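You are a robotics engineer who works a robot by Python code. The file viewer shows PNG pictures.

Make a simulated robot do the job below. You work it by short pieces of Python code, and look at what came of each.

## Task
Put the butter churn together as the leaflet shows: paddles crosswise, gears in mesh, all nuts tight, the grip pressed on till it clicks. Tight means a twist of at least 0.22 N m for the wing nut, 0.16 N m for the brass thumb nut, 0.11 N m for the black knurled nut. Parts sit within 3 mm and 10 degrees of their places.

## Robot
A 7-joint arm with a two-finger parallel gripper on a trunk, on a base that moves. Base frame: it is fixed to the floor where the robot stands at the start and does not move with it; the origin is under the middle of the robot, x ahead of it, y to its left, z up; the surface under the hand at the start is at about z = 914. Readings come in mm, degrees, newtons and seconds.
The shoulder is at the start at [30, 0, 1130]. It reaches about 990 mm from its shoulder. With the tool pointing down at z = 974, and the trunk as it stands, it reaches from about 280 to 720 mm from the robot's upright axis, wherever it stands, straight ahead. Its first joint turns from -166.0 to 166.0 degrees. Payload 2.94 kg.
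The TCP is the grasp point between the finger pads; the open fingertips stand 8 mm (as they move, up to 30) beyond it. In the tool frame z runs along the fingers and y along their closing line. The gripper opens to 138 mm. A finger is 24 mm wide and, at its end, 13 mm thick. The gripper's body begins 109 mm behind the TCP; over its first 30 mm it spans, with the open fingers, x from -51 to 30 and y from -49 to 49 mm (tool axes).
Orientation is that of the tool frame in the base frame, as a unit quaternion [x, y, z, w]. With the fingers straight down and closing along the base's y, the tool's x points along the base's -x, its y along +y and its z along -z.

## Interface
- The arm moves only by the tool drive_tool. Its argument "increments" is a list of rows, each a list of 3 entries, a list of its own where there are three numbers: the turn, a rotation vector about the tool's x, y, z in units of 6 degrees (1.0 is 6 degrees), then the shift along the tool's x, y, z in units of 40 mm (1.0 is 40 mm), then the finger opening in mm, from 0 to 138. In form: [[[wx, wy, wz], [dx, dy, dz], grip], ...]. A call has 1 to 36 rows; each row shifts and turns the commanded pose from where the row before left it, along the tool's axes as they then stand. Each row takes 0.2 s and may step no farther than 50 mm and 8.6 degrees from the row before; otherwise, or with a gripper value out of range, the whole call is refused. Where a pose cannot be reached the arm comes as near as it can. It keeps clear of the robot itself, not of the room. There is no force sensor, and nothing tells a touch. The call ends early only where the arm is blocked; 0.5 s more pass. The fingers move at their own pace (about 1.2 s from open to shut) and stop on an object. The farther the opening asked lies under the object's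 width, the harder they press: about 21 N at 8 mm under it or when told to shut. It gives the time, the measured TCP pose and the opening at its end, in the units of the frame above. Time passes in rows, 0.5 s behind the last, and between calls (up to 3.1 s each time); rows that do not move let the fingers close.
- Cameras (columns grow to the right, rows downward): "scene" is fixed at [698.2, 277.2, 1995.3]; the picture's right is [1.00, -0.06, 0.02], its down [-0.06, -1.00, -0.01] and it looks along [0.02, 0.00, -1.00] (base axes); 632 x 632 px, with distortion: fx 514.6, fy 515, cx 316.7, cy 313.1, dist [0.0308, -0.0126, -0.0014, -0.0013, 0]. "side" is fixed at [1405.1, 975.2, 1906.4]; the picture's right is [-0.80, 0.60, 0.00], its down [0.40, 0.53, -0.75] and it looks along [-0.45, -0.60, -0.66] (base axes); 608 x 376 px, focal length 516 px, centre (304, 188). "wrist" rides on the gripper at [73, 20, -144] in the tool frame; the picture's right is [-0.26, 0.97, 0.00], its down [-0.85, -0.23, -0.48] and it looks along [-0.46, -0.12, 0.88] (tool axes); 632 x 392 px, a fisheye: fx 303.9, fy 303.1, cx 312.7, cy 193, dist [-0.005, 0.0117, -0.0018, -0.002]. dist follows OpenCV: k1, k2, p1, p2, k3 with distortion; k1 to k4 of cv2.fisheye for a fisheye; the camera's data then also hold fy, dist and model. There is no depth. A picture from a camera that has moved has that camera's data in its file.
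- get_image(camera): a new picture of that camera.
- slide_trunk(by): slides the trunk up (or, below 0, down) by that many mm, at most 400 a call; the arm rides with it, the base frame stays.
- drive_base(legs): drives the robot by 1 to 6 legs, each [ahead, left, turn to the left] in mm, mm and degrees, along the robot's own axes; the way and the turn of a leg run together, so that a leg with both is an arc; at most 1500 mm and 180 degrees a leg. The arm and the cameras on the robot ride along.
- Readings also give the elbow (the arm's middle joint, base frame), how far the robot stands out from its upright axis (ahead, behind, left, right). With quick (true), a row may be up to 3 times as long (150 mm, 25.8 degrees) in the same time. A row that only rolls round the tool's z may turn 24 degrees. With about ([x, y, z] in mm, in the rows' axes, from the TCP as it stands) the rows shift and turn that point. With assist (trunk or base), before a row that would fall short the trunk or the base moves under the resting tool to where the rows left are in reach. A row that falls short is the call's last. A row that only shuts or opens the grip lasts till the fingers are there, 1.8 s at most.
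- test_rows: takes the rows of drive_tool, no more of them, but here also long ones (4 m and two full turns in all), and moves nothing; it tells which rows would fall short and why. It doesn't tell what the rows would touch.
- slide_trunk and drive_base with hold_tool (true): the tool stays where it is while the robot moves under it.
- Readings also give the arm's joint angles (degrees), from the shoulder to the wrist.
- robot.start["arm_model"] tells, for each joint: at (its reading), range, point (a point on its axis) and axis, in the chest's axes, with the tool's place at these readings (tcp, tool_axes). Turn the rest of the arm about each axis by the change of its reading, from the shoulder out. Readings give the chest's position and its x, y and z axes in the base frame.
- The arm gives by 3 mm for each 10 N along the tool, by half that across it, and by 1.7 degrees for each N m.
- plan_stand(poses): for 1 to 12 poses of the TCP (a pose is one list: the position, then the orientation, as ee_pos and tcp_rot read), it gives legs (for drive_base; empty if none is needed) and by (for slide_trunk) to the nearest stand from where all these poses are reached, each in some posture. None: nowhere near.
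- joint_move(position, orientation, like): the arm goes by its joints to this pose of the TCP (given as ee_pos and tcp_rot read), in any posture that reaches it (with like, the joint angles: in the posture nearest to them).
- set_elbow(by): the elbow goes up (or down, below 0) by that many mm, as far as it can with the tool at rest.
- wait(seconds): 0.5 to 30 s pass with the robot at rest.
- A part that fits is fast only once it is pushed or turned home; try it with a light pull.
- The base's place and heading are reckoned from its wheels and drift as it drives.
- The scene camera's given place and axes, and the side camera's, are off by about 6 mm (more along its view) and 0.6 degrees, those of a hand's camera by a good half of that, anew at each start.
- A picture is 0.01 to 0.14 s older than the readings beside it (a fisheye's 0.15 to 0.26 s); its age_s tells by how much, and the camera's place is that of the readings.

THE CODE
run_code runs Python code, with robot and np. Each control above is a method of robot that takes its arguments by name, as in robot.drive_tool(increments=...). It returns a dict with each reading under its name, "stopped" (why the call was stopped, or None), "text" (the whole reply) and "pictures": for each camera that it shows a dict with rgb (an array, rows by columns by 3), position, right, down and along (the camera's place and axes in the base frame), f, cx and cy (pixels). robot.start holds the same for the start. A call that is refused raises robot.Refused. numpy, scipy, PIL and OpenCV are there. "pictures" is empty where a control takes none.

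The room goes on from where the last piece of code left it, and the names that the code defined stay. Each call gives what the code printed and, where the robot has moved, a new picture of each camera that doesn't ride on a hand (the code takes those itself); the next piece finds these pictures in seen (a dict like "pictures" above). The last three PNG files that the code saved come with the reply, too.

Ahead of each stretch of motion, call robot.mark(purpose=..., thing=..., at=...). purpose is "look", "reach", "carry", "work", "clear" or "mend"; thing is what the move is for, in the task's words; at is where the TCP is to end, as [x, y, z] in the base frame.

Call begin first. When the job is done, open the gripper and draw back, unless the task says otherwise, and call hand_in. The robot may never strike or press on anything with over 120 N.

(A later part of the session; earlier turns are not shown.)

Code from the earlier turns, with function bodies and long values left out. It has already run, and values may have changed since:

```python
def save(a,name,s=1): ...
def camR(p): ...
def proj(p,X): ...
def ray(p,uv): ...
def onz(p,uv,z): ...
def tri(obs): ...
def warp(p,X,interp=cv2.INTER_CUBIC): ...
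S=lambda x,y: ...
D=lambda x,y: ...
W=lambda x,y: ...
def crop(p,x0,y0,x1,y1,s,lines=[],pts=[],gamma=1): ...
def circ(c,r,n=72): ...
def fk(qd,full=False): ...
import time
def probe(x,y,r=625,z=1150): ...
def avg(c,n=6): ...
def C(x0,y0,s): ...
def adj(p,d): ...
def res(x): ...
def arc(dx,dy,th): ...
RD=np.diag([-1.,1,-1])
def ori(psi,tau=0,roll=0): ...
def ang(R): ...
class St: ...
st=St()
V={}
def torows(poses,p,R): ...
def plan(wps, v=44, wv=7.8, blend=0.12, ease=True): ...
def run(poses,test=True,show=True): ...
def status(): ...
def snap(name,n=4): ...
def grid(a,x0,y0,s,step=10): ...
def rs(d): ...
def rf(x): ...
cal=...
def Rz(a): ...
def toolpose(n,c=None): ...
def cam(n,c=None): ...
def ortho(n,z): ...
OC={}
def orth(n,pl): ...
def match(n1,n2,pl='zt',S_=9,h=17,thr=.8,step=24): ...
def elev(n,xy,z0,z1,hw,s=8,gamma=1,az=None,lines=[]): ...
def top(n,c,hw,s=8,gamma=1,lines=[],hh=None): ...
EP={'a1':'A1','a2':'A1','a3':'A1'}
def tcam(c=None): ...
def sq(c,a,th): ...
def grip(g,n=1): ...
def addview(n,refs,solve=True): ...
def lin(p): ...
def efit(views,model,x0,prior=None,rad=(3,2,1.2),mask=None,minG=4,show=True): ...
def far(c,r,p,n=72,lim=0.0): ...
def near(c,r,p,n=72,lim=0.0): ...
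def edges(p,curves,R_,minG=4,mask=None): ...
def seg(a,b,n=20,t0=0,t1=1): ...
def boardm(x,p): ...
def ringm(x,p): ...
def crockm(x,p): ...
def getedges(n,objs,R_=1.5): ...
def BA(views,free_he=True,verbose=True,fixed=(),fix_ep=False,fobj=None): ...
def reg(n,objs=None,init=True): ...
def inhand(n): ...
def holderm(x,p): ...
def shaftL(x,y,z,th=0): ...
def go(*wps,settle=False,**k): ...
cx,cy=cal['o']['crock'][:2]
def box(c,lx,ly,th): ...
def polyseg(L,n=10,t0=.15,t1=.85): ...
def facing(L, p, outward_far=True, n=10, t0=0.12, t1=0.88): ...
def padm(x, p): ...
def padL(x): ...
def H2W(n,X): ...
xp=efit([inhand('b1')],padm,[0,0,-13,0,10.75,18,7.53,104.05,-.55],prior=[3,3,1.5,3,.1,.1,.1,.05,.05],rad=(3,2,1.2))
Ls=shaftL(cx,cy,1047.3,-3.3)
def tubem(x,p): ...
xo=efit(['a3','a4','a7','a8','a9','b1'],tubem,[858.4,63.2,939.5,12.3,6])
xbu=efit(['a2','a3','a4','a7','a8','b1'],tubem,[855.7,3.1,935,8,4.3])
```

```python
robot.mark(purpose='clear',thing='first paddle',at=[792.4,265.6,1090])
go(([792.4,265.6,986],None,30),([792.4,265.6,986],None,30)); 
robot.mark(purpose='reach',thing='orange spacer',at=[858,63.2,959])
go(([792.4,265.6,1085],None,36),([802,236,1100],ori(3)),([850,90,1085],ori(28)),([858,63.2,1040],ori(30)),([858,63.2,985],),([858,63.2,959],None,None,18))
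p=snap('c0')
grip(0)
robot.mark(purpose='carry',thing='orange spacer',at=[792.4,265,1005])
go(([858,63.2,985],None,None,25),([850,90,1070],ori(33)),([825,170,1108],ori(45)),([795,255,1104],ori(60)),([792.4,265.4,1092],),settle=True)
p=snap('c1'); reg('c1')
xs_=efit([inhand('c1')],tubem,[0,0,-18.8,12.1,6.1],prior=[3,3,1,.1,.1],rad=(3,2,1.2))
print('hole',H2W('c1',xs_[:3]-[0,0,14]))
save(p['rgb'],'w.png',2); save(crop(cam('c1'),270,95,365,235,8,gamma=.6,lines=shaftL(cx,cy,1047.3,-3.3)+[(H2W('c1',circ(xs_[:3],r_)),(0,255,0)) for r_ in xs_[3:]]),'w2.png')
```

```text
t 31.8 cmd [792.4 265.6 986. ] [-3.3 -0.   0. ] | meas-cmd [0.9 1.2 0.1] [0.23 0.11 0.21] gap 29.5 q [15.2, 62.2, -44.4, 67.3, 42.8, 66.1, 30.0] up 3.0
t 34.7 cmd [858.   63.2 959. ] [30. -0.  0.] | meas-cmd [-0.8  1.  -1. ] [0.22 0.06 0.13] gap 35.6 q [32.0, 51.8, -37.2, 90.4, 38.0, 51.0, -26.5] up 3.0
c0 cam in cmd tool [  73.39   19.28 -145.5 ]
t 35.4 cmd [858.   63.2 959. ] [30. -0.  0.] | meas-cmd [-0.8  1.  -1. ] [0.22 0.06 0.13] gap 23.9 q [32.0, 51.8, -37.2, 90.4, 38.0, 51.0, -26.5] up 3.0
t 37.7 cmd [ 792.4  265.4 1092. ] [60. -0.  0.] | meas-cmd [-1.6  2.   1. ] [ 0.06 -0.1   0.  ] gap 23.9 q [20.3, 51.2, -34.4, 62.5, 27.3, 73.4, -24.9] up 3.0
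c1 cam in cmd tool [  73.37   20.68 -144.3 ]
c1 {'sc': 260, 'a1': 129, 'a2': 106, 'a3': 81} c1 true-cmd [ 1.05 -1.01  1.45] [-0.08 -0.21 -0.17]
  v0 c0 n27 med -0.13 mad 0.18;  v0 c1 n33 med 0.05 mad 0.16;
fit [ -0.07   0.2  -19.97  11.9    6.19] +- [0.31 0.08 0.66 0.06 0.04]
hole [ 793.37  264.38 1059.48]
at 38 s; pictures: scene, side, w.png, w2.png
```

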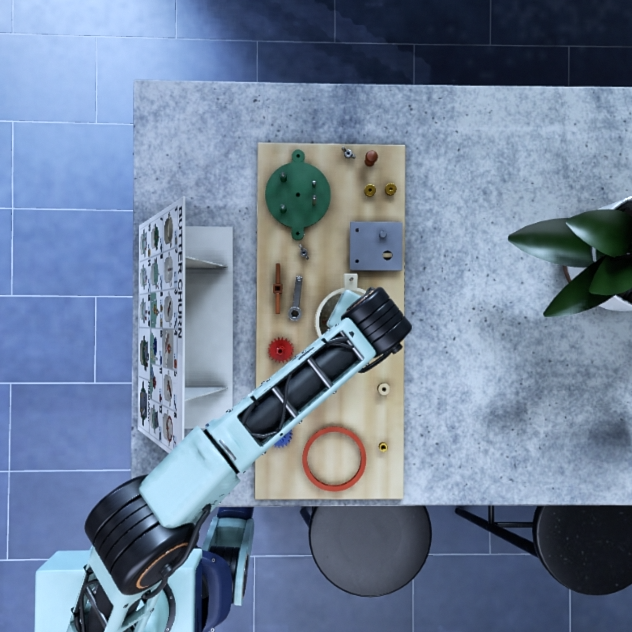

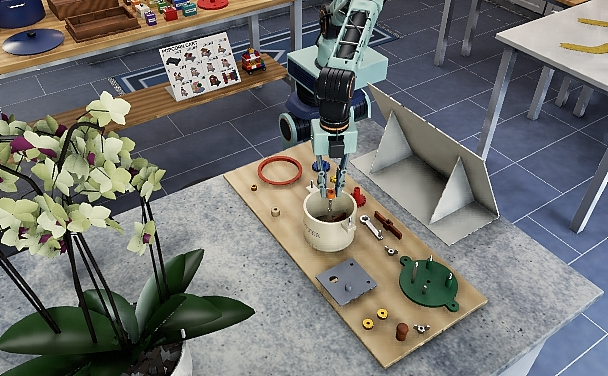

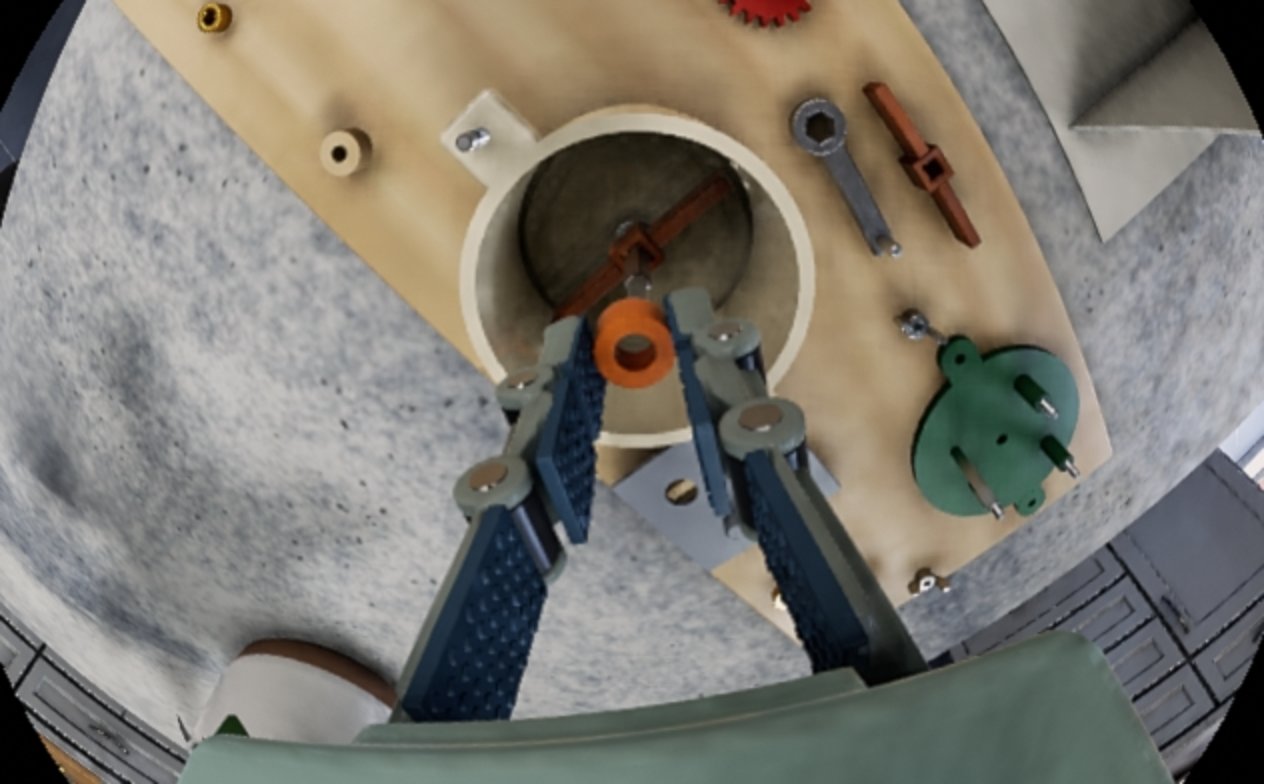

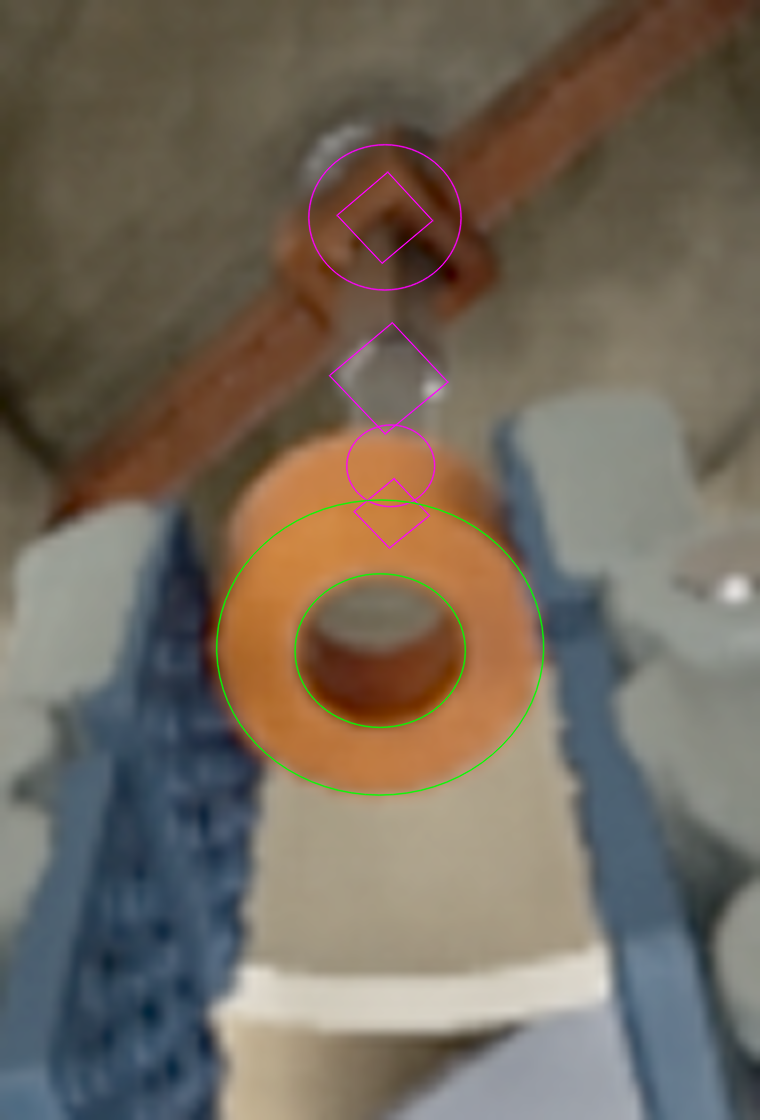

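```python
robot.mark(purpose='carry',thing='orange spacer',at=[791.5,266,1006])
go(([791.5,266.0,1082],None,None,12),([791.5,266.0,1052],None,None,14),([791.5,266,1040],None,None,6),([791.5,266,1006],None,None,12),settle=True)
p=snap('c2'); reg('c2')
xs2=efit([inhand('c2')],tubem,xs_,prior=[3,3,1,.1,.1],rad=(2,1.2))
xpb=efit(['a1','a2','c1','c2'],padm,[656,340,946,86.6,10.75,18,7.53,104.05,-.55],prior=[3,3,1.5,3,.1,.1,.1,.05,.05],rad=(3,2,1.2))
save(np.hstack([crop(inhand(n),280,80,350,255,6,gamma=.6,lines=[circ(xs_[:3],r_) for r_ in xs_[3:]]) for n in['c1','c2']]),'w2.png')
save(np.hstack([top(n,xpb[:3],35,7,hh=60,gamma=.7,lines=padL(xpb)) for n in['a2','c1','c2']]),'w.png')
```

```text
t 40.0 cmd [ 791.5  266.  1006. ] [60. -0.  0.] | meas-cmd [0.3 0.  2.9] [ 0.17 -0.3   0.  ] gap 23.9 q [20.1, 56.7, -33.0, 67.0, 30.2, 64.3, -26.9] up 3.0
c2 cam in cmd tool [  73.21   21.01 -145.7 ]
c2 {'sc': 127, 'a1': 76, 'a2': 68, 'a3': 51} c2 true-cmd [ 0.3  -0.33  3.05] [ 0.19 -0.31 -0.13]
  v0 c0 n22 med -0.03 mad 0.16;  v0 c1 n24 med 0.06 mad 0.08;
fit [  0.18   0.19 -20.2   11.8    6.32] +- [0.31 0.08 0.66 0.06 0.05]
  v0 c0 n8 med 0.31 mad 0.31;  v0 c1 n8 med -0.38 mad 0.38;  v0 c2 n8 med 0.09 mad 0.09;  v0 c3 n8 med -0.15 mad 0.22;  v0 c4 n14 med 0.56 mad 0.56;  v0 c7 n14 med -0.40 mad 0.40;  v0 c8 n10 med -0.63 mad 0.63;  v0 c11 n14 med -0.09 mad 0.15;  v1 c0 n8 med 0.20 mad 0.20;  v1 c1 n8 med -0.08 mad 0.08;  v1 c2 n8 med 0.02 mad 0.06;  v1 c3 n8 med 0.35 mad 0.35;  v1 c4 n14 med -0.05 mad 0.12;  v1 c7 n14 med -0.40 mad 0.40;  v1 c8 n14 med 0.25 mad 0.31;  v1 c11 n13 med -0.02 mad 0.02;  v2 c0 n8 med -0.43 mad 0.43;  v2 c1 n8 med 0.05 mad 0.12;  v2 c2 n8 med -0.35 mad 0.35;  v2 c3 n8 med -0.46 mad 0.46;  v2 c4 n14 med -0.05 mad 0.07;  v2 c7 n13 med -0.52 mad 0.52;  v2 c8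 n14 med -0.06 mad 0.13;  v2 c11 n14 med -0.03 mad 0.03;  v3 c0 n8 med 0.39 mad 0.45;  v3 c1 n8 med -0.27 mad 0.27;  v3 c2 n8 med 0.08 mad 0.19;  v3 c3 n8 med 0.36 mad 0.36;  v3 c4 n14 med -0.05 mad 0.13;  v3 c7 n14 med -0.76 mad 0.76;  v3 c8 n14 med -0.05 mad 0.13;  v3 c11 n13 med 0.11 mad 0.14;
fit [654.5  340.42 945.46  86.63  10.76  18.     7.5  104.04  -0.58] +- [0.09 0.15 0.23 0.06 0.07 0.08 0.08 0.04 0.04]
at 40 s; pictures: scene, side, w2.png, w.png
```

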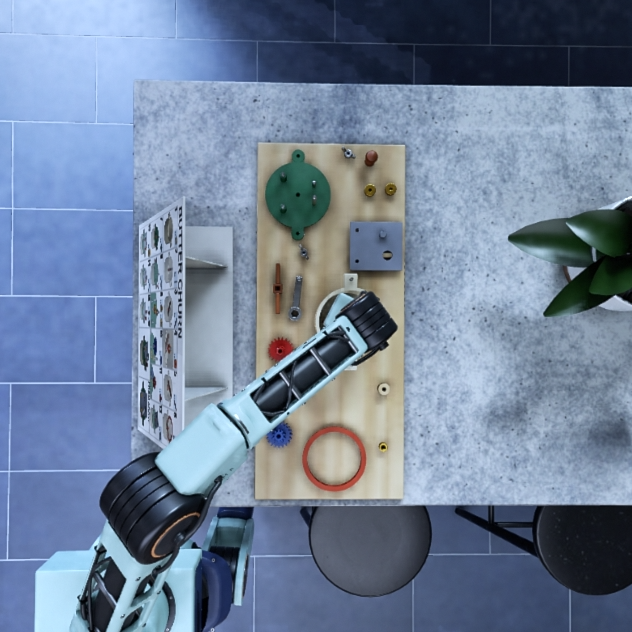

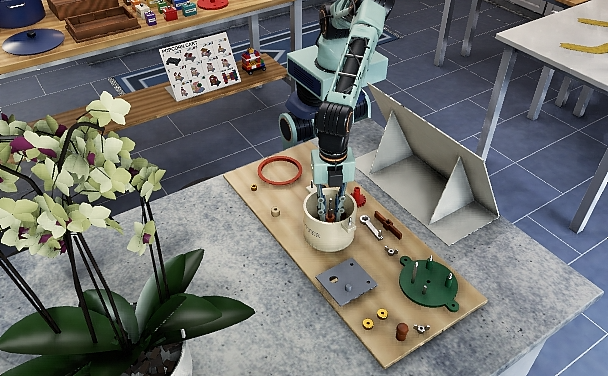

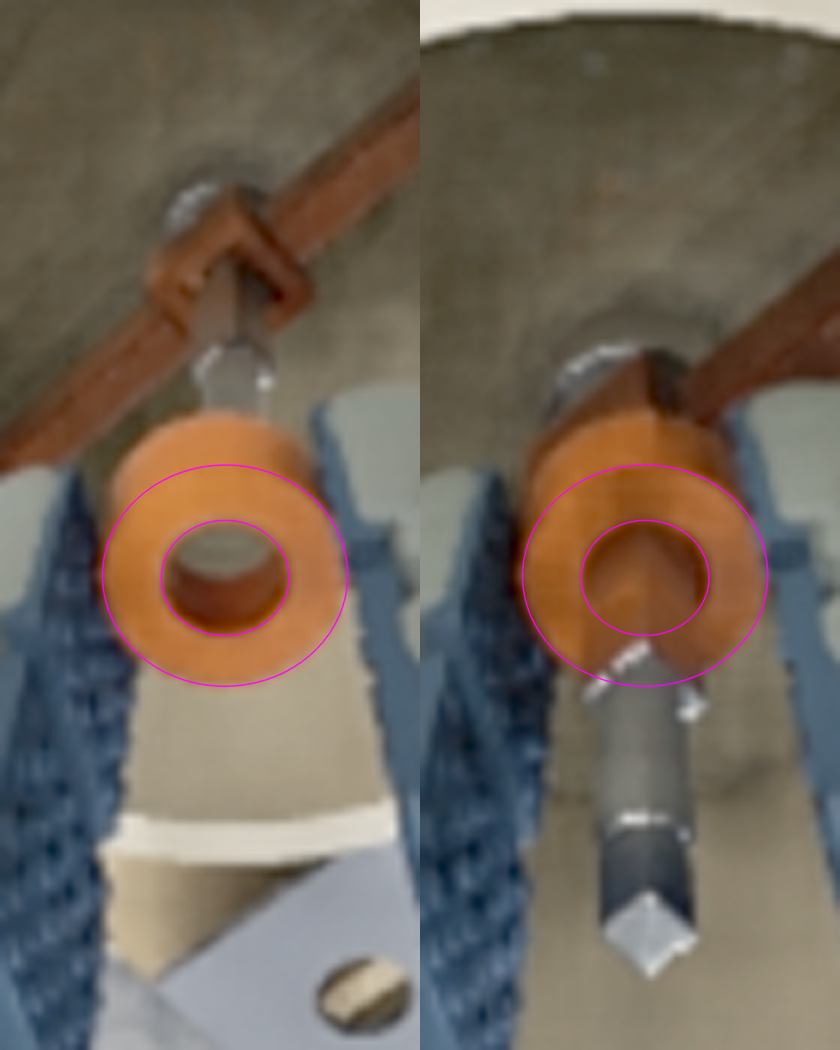

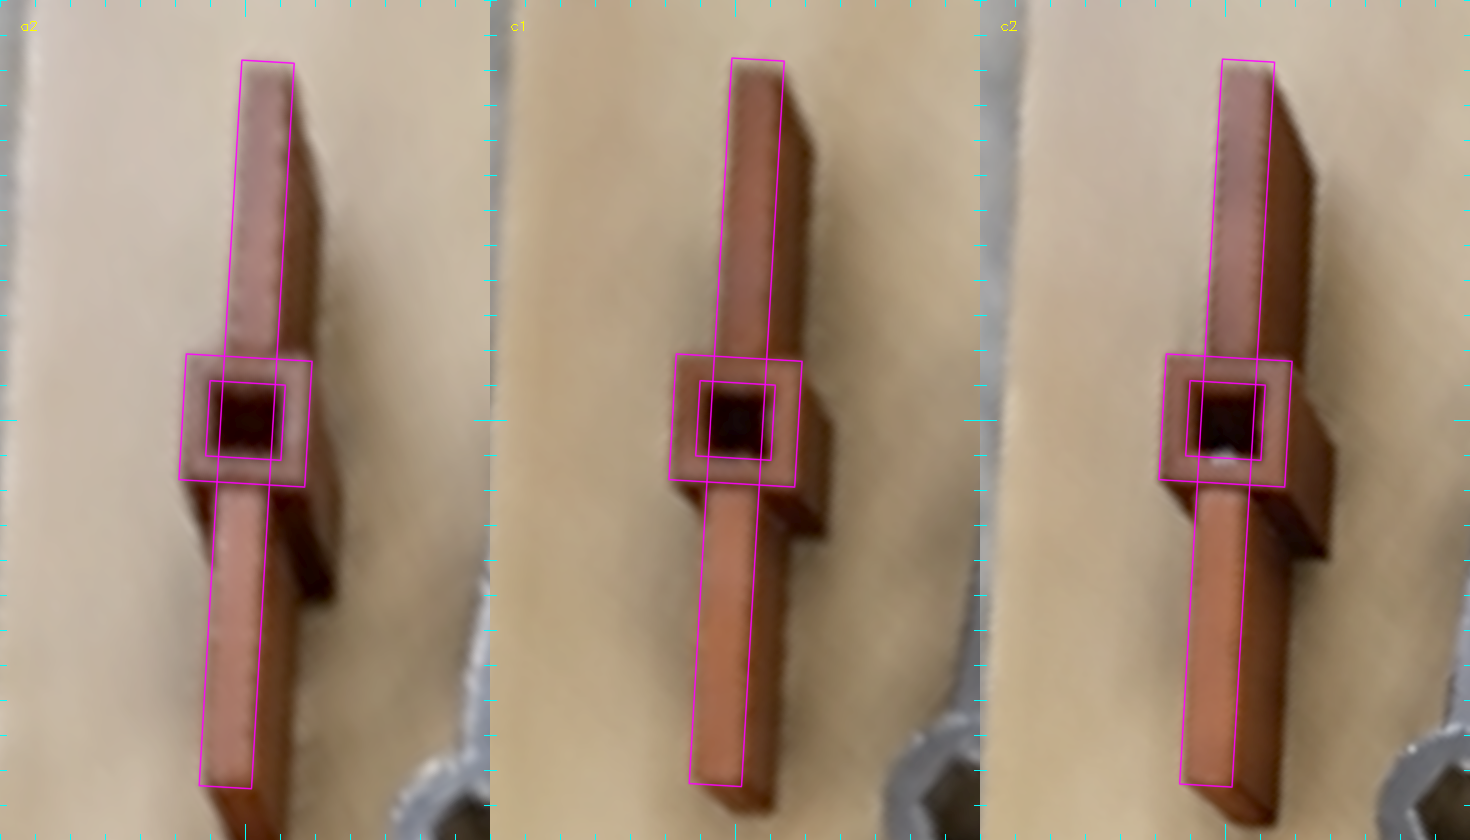

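```python
robot.mark(purpose='clear',thing='orange spacer',at=[791.5,266,1090])
go(([791.5,266,1007.5],None,36),([791.5,266,1007.5],None,36))
robot.mark(purpose='reach',thing='second paddle',at=[654.5,340.2,958.5])
go(([791.5,266,1085],None,36),([765,280,1098],ori(66),27),([670,332,1078],ori(86.6)),([654.5,340.4,1045],),([654.5,340.4,985],),([654.5,340.4,958.5],None,None,18))
p=snap('d0')
grip(0)
robot.mark(purpose='carry',thing='second paddle',at=[791.8,265.8,1021])
go(([654.5,340.4,985],None,None,25),([656,339,1065],),([700,318,1102],),([785,270,1102],ori(86.7)),([791.8,265.8,1092],),settle=True)
OBJS=['crock','board']
p=snap('d1'); reg('d1')
xp=efit([inhand('d1')],padm,[0,0,-13,0,10.75,18,7.53,104.05,-.55],prior=[3,3,.3,3,.1,.1,.1,.05,.05],rad=(3,2,1.2))
print('hole',H2W('d1',xp[:3]-[0,0,20]))
xa=efit(['d1'],lambda x,p:padm(x,p)[4:],[cx,cy,975,-3.3,10.75,18,7.53,104.05,-.55],prior=[.5,.5,2,5,.1,.1,.1,.05,.05],rad=(3,2,1.2),minG=2)
save(p['rgb'],'w.png',2); save(crop(cam('d1'),250,80,385,255,6,gamma=.6,lines=shaftL(cx,cy,1047.3,-3.3)+[(H2W('d1',l),(0,255,0)) for l in padL(xp)]+[(padL(xa)[2],(0,255,255))]),'w2.png')
```

```text
t 40.8 cmd [ 791.5  266.  1007.5] [60. -0.  0.] | meas-cmd [-1.   0.7 -1. ] [ 0.24  0.27 -0.16] gap 36.1 q [20.4, 56.8, -32.8, 66.7, 30.4, 64.7, -27.0] up 3.0
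t 43.3 cmd [654.5 340.4 958.5] [86.6 -0.   0. ] | meas-cmd [ 0.5  1.  -0.5] [ 0.08 -0.08 -0.25] gap 26.9 q [8.0, 57.5, -26.9, 72.0, 27.2, 56.5, -38.5] up 3.0
d0 cam in cmd tool [  71.91   21.67 -143.4 ]
t 44.2 cmd [654.5 340.4 958.5] [86.6 -0.   0. ] | meas-cmd [ 0.6  0.8 -0.1] [0.08 0.08 0.32] gap 17.8 q [8.0, 57.5, -26.8, 72.0, 27.1, 56.5, -38.9] up 3.0
t 46.6 cmd [ 791.8  265.8 1092. ] [86.7 -0.   0. ] | meas-cmd [-0.2  1.2  0.8] [0.08 0.08 0.22] gap 17.8 q [22.5, 50.1, -29.7, 62.5, 23.5, 72.8, -50.0] up 3.0
d1 cam in cmd tool [  72.77   20.04 -145.  ]
d1 {'sc': 189, 'a1': 96, 'a2': 69, 'a3': 105} d1 true-cmd [ 0.08 -0.37  1.02] [ 0.12 -0.01  0.18]
  v0 c0 n8 med 0.21 mad 0.21;  v0 c1 n7 med -0.70 mad 0.70;  v0 c2 n7 med 0.00 mad 0.24;  v0 c3 n8 med -0.26 mad 0.26;  v0 c6 n13 med 0.18 mad 0.22;  v0 c7 n9 med 0.39 mad 0.39;  v0 c10 n12 med 0.10 mad 0.32;  v0 c11 n10 med -1.02 mad 1.02;
fit [  0.99   0.73 -12.8   -0.72  10.67  18.     7.62 104.06  -0.54] +- [0.14 0.05 0.23 0.07 0.06 0.08 0.07 0.04 0.04]
hole [ 791.22  266.53 1060.23]
  v0 c0 n11 med -0.15 mad 0.28;  v0 c3 n14 med 0.08 mad 0.13;  v0 c4 n14 med 0.01 mad 0.20;  v0 c5 n14 med -0.04 mad 0.31;  v0 c7 n14 med -0.43 mad 0.43;
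fit [791.66 264.9  975.88  -3.31  10.75  18.     7.53 104.05  -0.55] +- [0.11 0.16 0.5  0.11 0.08 0.08 0.08 0.04 0.04]
at 47 s; pictures: scene, side, w.png, w2.png
```

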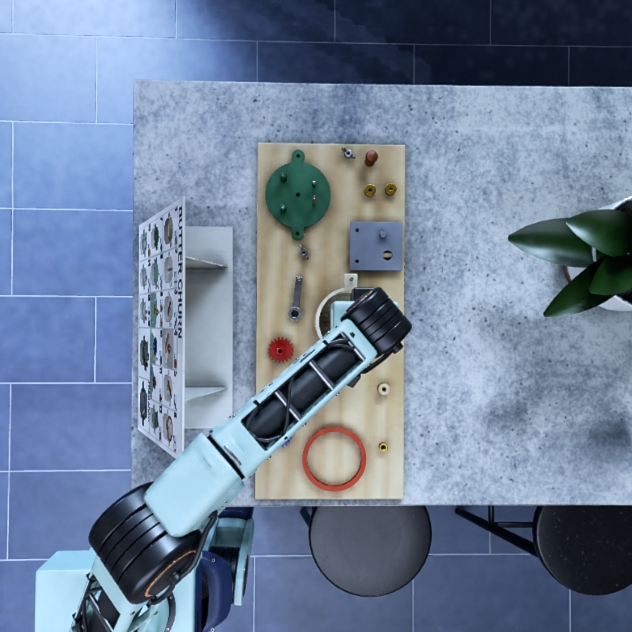

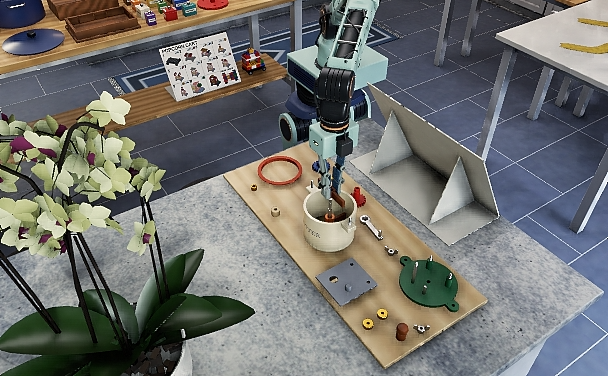

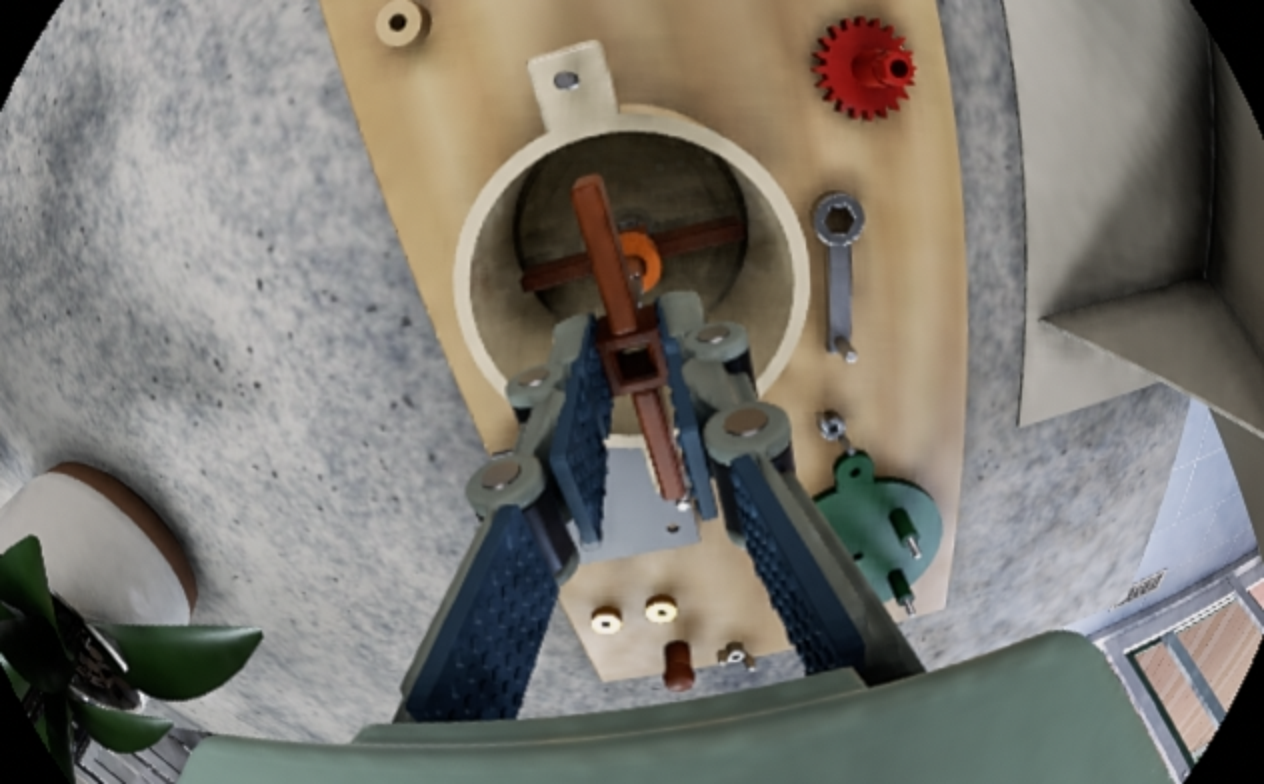

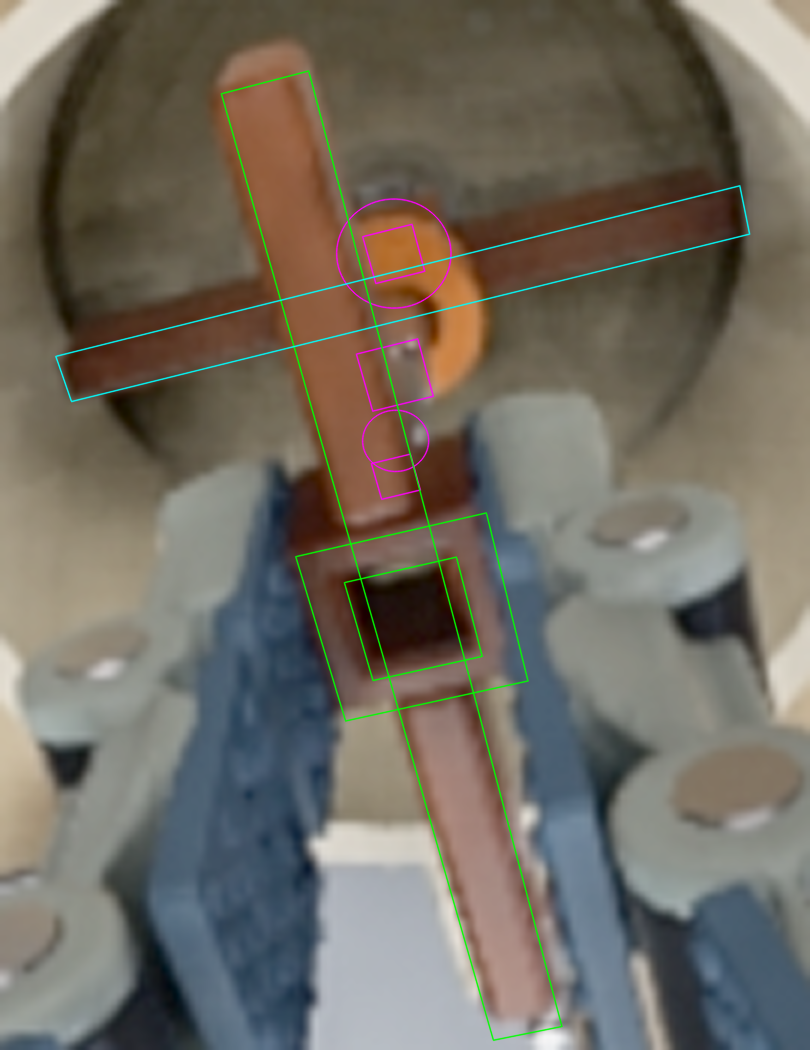

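```python
go(([792.1,265.7,1084],None,None,12),([792.1,265.7,1052],None,None,13),([792.1,265.7,1040],None,None,6),([792.1,265.7,1021],None,None,10),settle=True)
p=snap('d2'); reg('d2')
save(np.hstack([crop(inhand(n),260,80,370,255,6,gamma=.6,lines=padL(np.r_[-.3,0,-13,0,xp[4:]])[:2]) for n in['d1','d2']]),'w2.png')
```

```text
t 48.9 cmd [ 792.1  265.7 1021. ] [86.7 -0.   0. ] | meas-cmd [-1.3  0.4 -0.1] [0.08 0.08 0.22] gap 17.8 q [23.0, 54.4, -27.6, 66.4, 24.6, 64.7, -51.0] up 3.0
d2 cam in cmd tool [  73.22   20.82 -144.5 ]
d2 {'sc': 142, 'a1': 70, 'a2': 68, 'a3': 83} d2 true-cmd [-0.08  0.    1.44] [ 0.15 -0.05  0.19]
at 49 s; pictures: scene, side, w2.png
```

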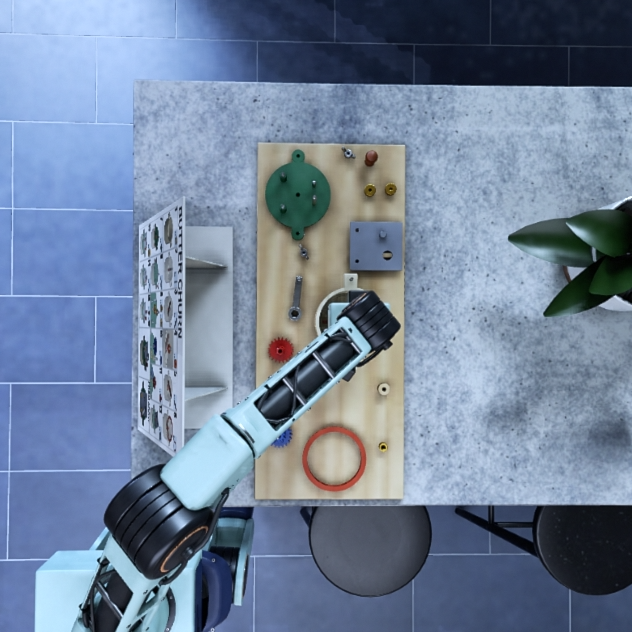

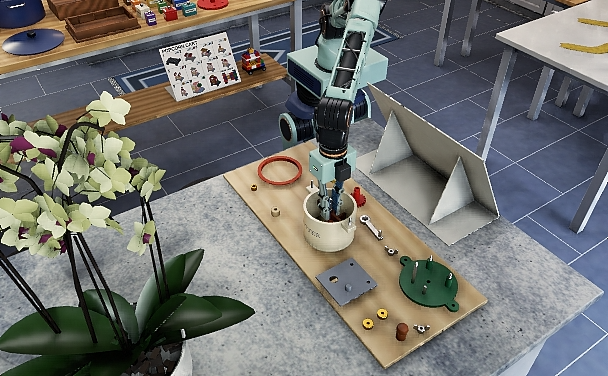

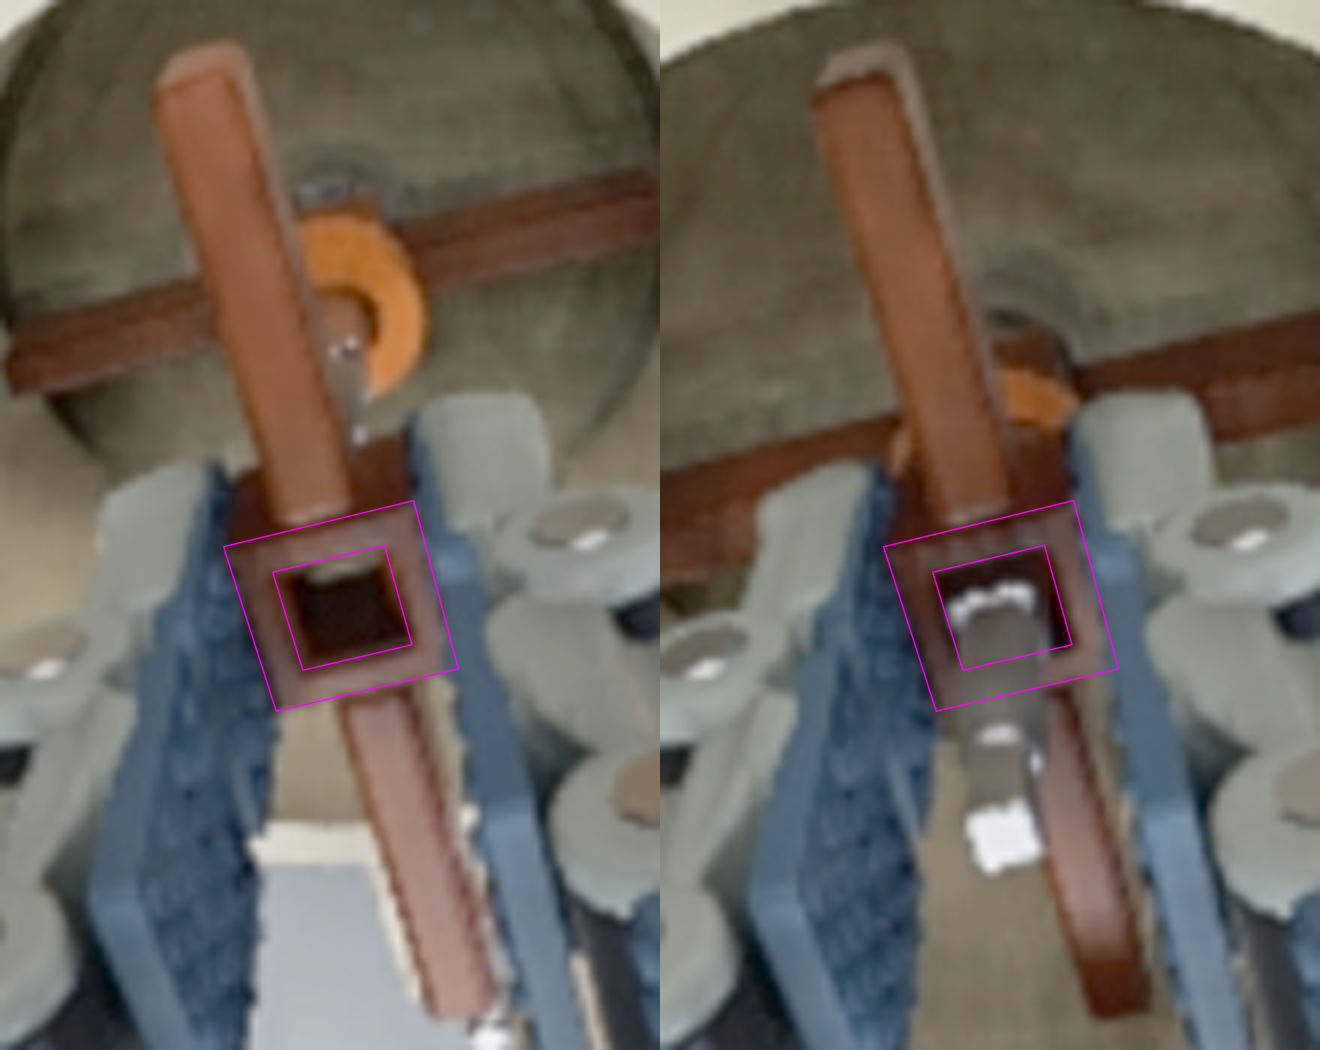

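```python
GOOD=['a4','a7','a8','a9','b1','b3','c1','d1','d2']
for n in['a1','a2','a3','a5','a6','b2','c2']: EP.pop(n,None)
ALL=['sc','sd','w0','w2','a1','a2','a3']+GOOD
for n in GOOD+['a1','a2','a3']: getedges(n,['crock','board','ring'],1.2)
t=time.time(); BA(ALL,verbose=False); print(time.time()-t); OC.clear()
cx,cy=cal['o']['crock'][:2]; print(st.p)
xr=cal['o']['ring']
xr2=efit(['a3','a4','a7','a8','a9','b1'],lambda x,p:[far([xr[0],xr[1],x[0]],xr[4],p,90,.5)],[926],rad=(3,2,1.2))
xr3=efit(['a4','a8','a9','b1'],lambda x,p:[near([xr[0],xr[1],x[0]],xr[3],p,90,.6)],[933.5],rad=(1.5,1.2))
save(np.hstack([top(n,xr[:3],80,5,gamma=.6,lines=[circ([xr[0],xr[1],933.5],xr[3]),(circ([xr[0],xr[1],926],59.3),(0,255,0))]) for n in['a4','a9']]),'w.png')
```

```text
epoch A1 [ 0.23 -0.12  0.62  0.15 -0.09  0.17]
he [ 0.28 -1.75  3.97  0.33  0.03 -0.11] +- [0.18 0.14 0.5  0.03 0.03 0.06] zt 913.6239542740767 0.6242070962444806
s0 [2.44 2.51 0.32]
board [760.21 269.89 924.71  -3.43 153.68 368.68]
crock [ 792.38  265.5  1025.56   59.74   65.84]
ring [752.5  -14.39 936.36  65.63  55.8 ]
a4 true-cmd [ 0.15 -0.11 -0.94] [-0.11 -0.03 -0.26]
a7 true-cmd [ 0.09  0.44 -1.64] [-0.09 -0.03 -0.24]
a8 true-cmd [ 0.05 -0.05 -0.74] [ 0.05 -0.08  0.13]
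a9 true-cmd [-0.13 -0.29  0.2 ] [ 0.07 -0.14  0.11]
b1 true-cmd [-0.37 -0.18  0.67] [0.09 0.26 0.11]
b3 true-cmd [-0.01  0.15  0.24] [ 0.11  0.01 -0.09]
c1 true-cmd [ 0.94 -0.48  0.34] [-0.22 -0.11 -0.32]
d1 true-cmd [-0.03  0.16 -0.08] [-0.02  0.08  0.03]
d2 true-cmd [-0.27  0.36  0.23] [0.   0.04 0.04]
13.946326732635498
[ 792.26  265.83 1021.82]
  v0 c0 n30 med -0.06 mad 0.12;  v1 c0 n30 med -0.06 mad 0.07;  v2 c0 n30 med -0.05 mad 0.18;  v3 c0 n30 med 0.07 mad 0.07;  v4 c0 n30 med 0.07 mad 0.18;  v5 c0 n30 med 0.01 mad 0.07;
fit [925.03] +- [0.04]
  v0 c0 n26 med 0.14 mad 0.16;  v1 c0 n27 med -0.08 mad 0.17;  v2 c0 n25 med -0.07 mad 0.09;  v3 c0 n27 med 0.01 mad 0.15;
fit [936.] +- [0.05]
at 49 s; pictures: w.png
```

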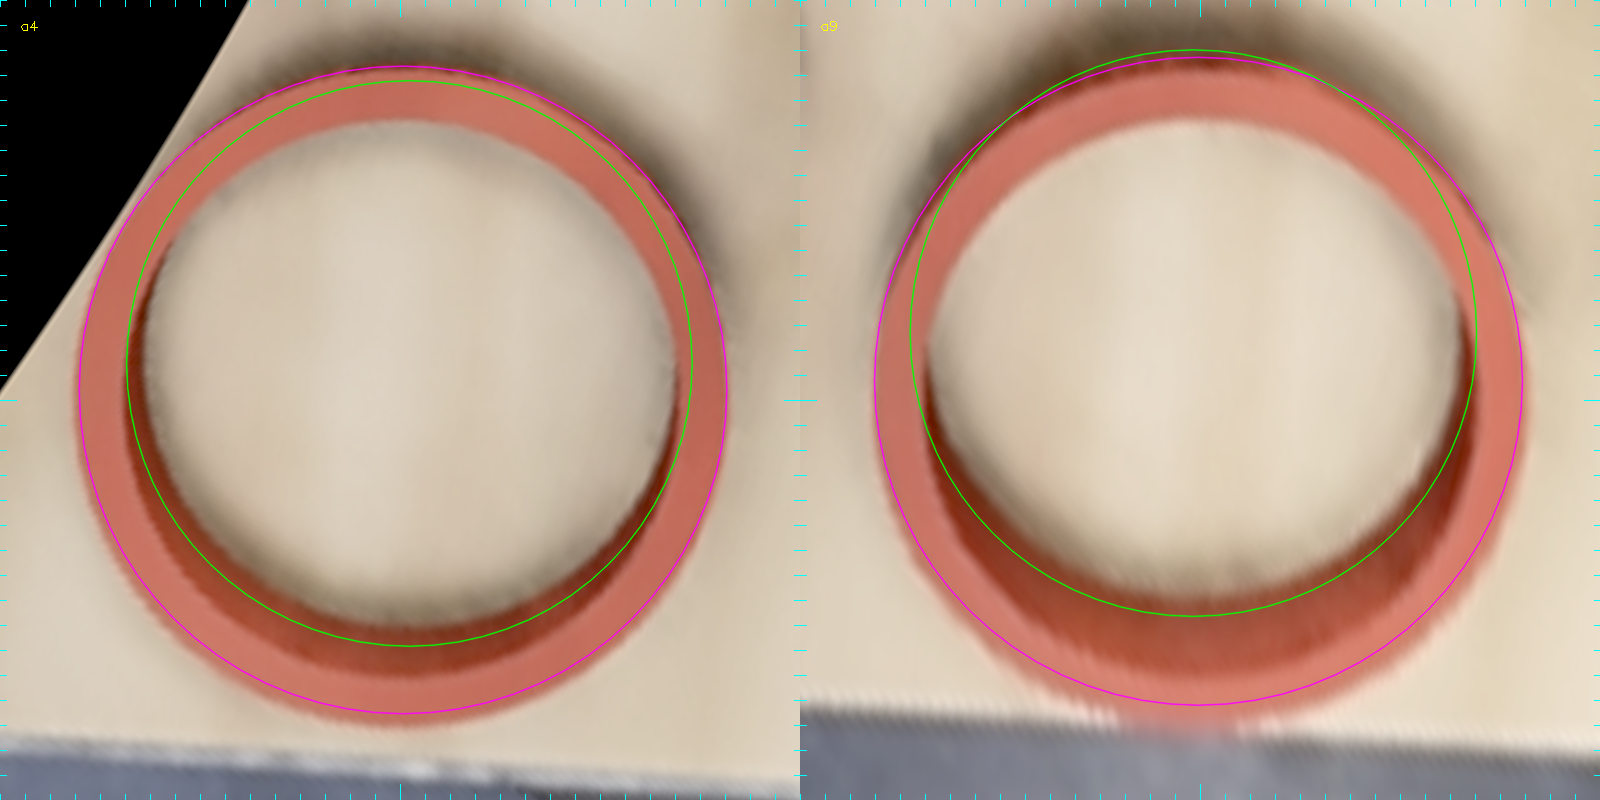

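```python
robot.mark(purpose='clear',thing='second paddle',at=[792.3,265.8,1085])
grip(30)
robot.mark(purpose='reach',thing='red seal',at=[752.5,-14.4,941])
go(([792.3,265.8,1085],None,30),([786,225,1098],ori(86.6),138),([757,15,1030],None,138),([752.5,-14.4,985],),([752.5,-14.4,951],None,None,25),settle=True)
OBJS=['crock','board','ring']
p=snap('e0'); reg('e0')
t_,R_=toolpose('e0'); print('ring in hand',RD@R_.T@(xr[:3]-t_))
save(p['rgb'],'w.png',2)
```

```text
t 49.5 cmd [ 792.26  265.83 1021.82] [86.87  0.16 -0.08] | meas-cmd [-1.06  1.07 -0.32] [-0.07  0.17  0.05] gap 29.3 q [23.0, 54.4, -27.5, 66.4, 24.6, 64.6, -51.0] up 3.0
t 52.4 cmd [752.5 -14.4 951. ] [86.6 -0.   0. ] | meas-cmd [-0.3  0.6 -1.5] [-0.08 -0.08 -0.09] gap 137.3 q [36.8, 35.6, -26.1, 119.1, 29.1, 31.5, -83.5] up 3.0
e0 cam in cmd tool [  72.86   20.72 -143.1 ]
e0 {'sc': 59, 'a1': 47, 'a2': 27, 'a3': 21} e0 true-cmd [-0.52  0.38  1.05] [-0.09 -0.09 -0.13]
ring in hand [ -0.32  -0.52 -15.69]
at 52 s; pictures: scene, side, w.png
```

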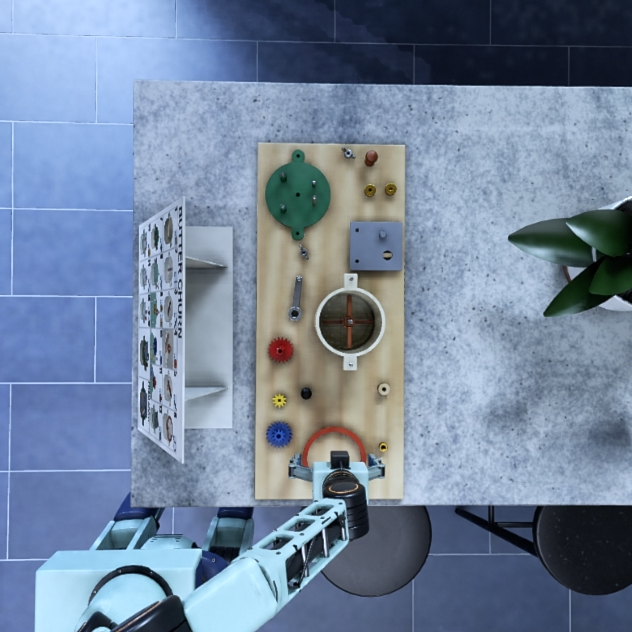

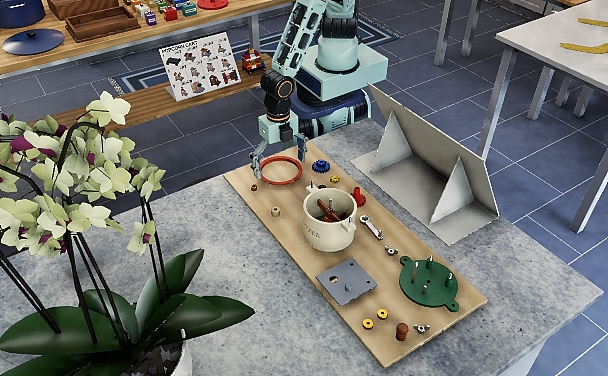

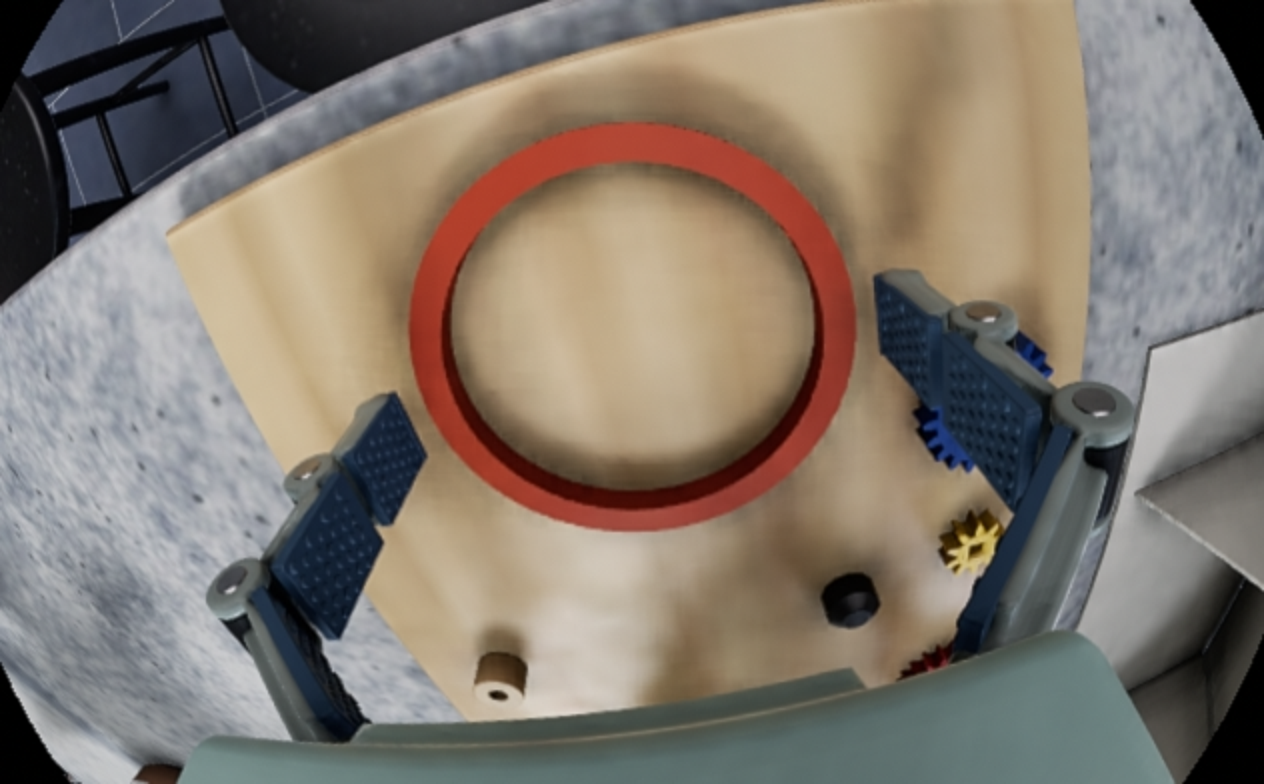

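```python
go(([752.9,-14.7,939.3],None,138,8))
grip(120)
p=snap('e1')
robot.mark(purpose='carry',thing='red seal',at=[792.4,265.5,1036])
go(([752.9,-14.7,965],None,120,20),([757,15,1045],),([772,120,1085],),([791,255,1085],),([792.4,265.5,1075],),([792.4,265.5,1051],None,None,20),settle=True)
OBJS=['board']
p=snap('e2'); reg('e2',['board','crock'])
xrh=efit([inhand('e2')],lambda x,p:[circ(x[:3],65.63,120)+np.outer((circ([0,0,0],65.63,120)[:,:2]@x[3:5]),[0,0,1]),circ(x[:3],55.8,120)+np.outer((circ([0,0,0],55.8,120)[:,:2]@x[3:5]),[0,0,1])],[0,0,-4,0,0],prior=[3,3,3,.05,.05],rad=(3,2,1.2))
print('ring',H2W('e2',xrh[:3]),np.degrees(xrh[3:]))
save(crop(cam('e2'),110,30,580,330,3,lines=[circ([cx,cy,1025.6],59.74),circ([cx,cy,1025.6],65.84),(H2W('e2',circ(xrh[:3],55.8)),(0,255,0))]),'w.png')
```

```text
t 53.2 cmd [752.9 -14.7 939.3] [86.6 -0.   0. ] | meas-cmd [-2.5  0.9 -1.5] [-0.08 -0.08 -0.16] gap 137.3 q [36.9, 37.4, -25.9, 119.0, 31.5, 30.2, -85.5] up 3.0
t 54.0 cmd [752.9 -14.7 939.3] [86.6 -0.   0. ] | meas-cmd [-0.3  2.4  0.1] [ 0.    0.   -0.09] gap 129.6 q [37.0, 37.4, -25.9, 118.9, 31.5, 30.5, -85.5] up 3.0
e1 cam in cmd tool [  72.11   21.66 -143.1 ]
t 57.1 cmd [ 792.4  265.5 1051. ] [86.6 -0.   0. ] | meas-cmd [-2.   0.6 -0.3] [-0.08  0.08 -0.16] gap 129.6 q [22.8, 52.7, -28.5, 64.9, 24.1, 68.0, -50.1] up 3.0
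e2 cam in cmd tool [  71.16   20.82 -143.8 ]
e2 {'sc': 129, 'a1': 53, 'a2': 73, 'a3': 62} e2 true-cmd [-0.91  0.2   0.16] [ 0.02  0.04 -0.19]
  v0 c0 n119 med 0.10 mad 0.20;  v0 c1 n121 med -0.15 mad 0.17;
fit [-0.88  0.15 -2.16 -0.    0.  ] +- [0.02 0.03 0.05 0.   0.  ]
ring [ 791.29  264.83 1049.01] [-0.   0.1]
at 57 s; pictures: scene, side, w.png
```

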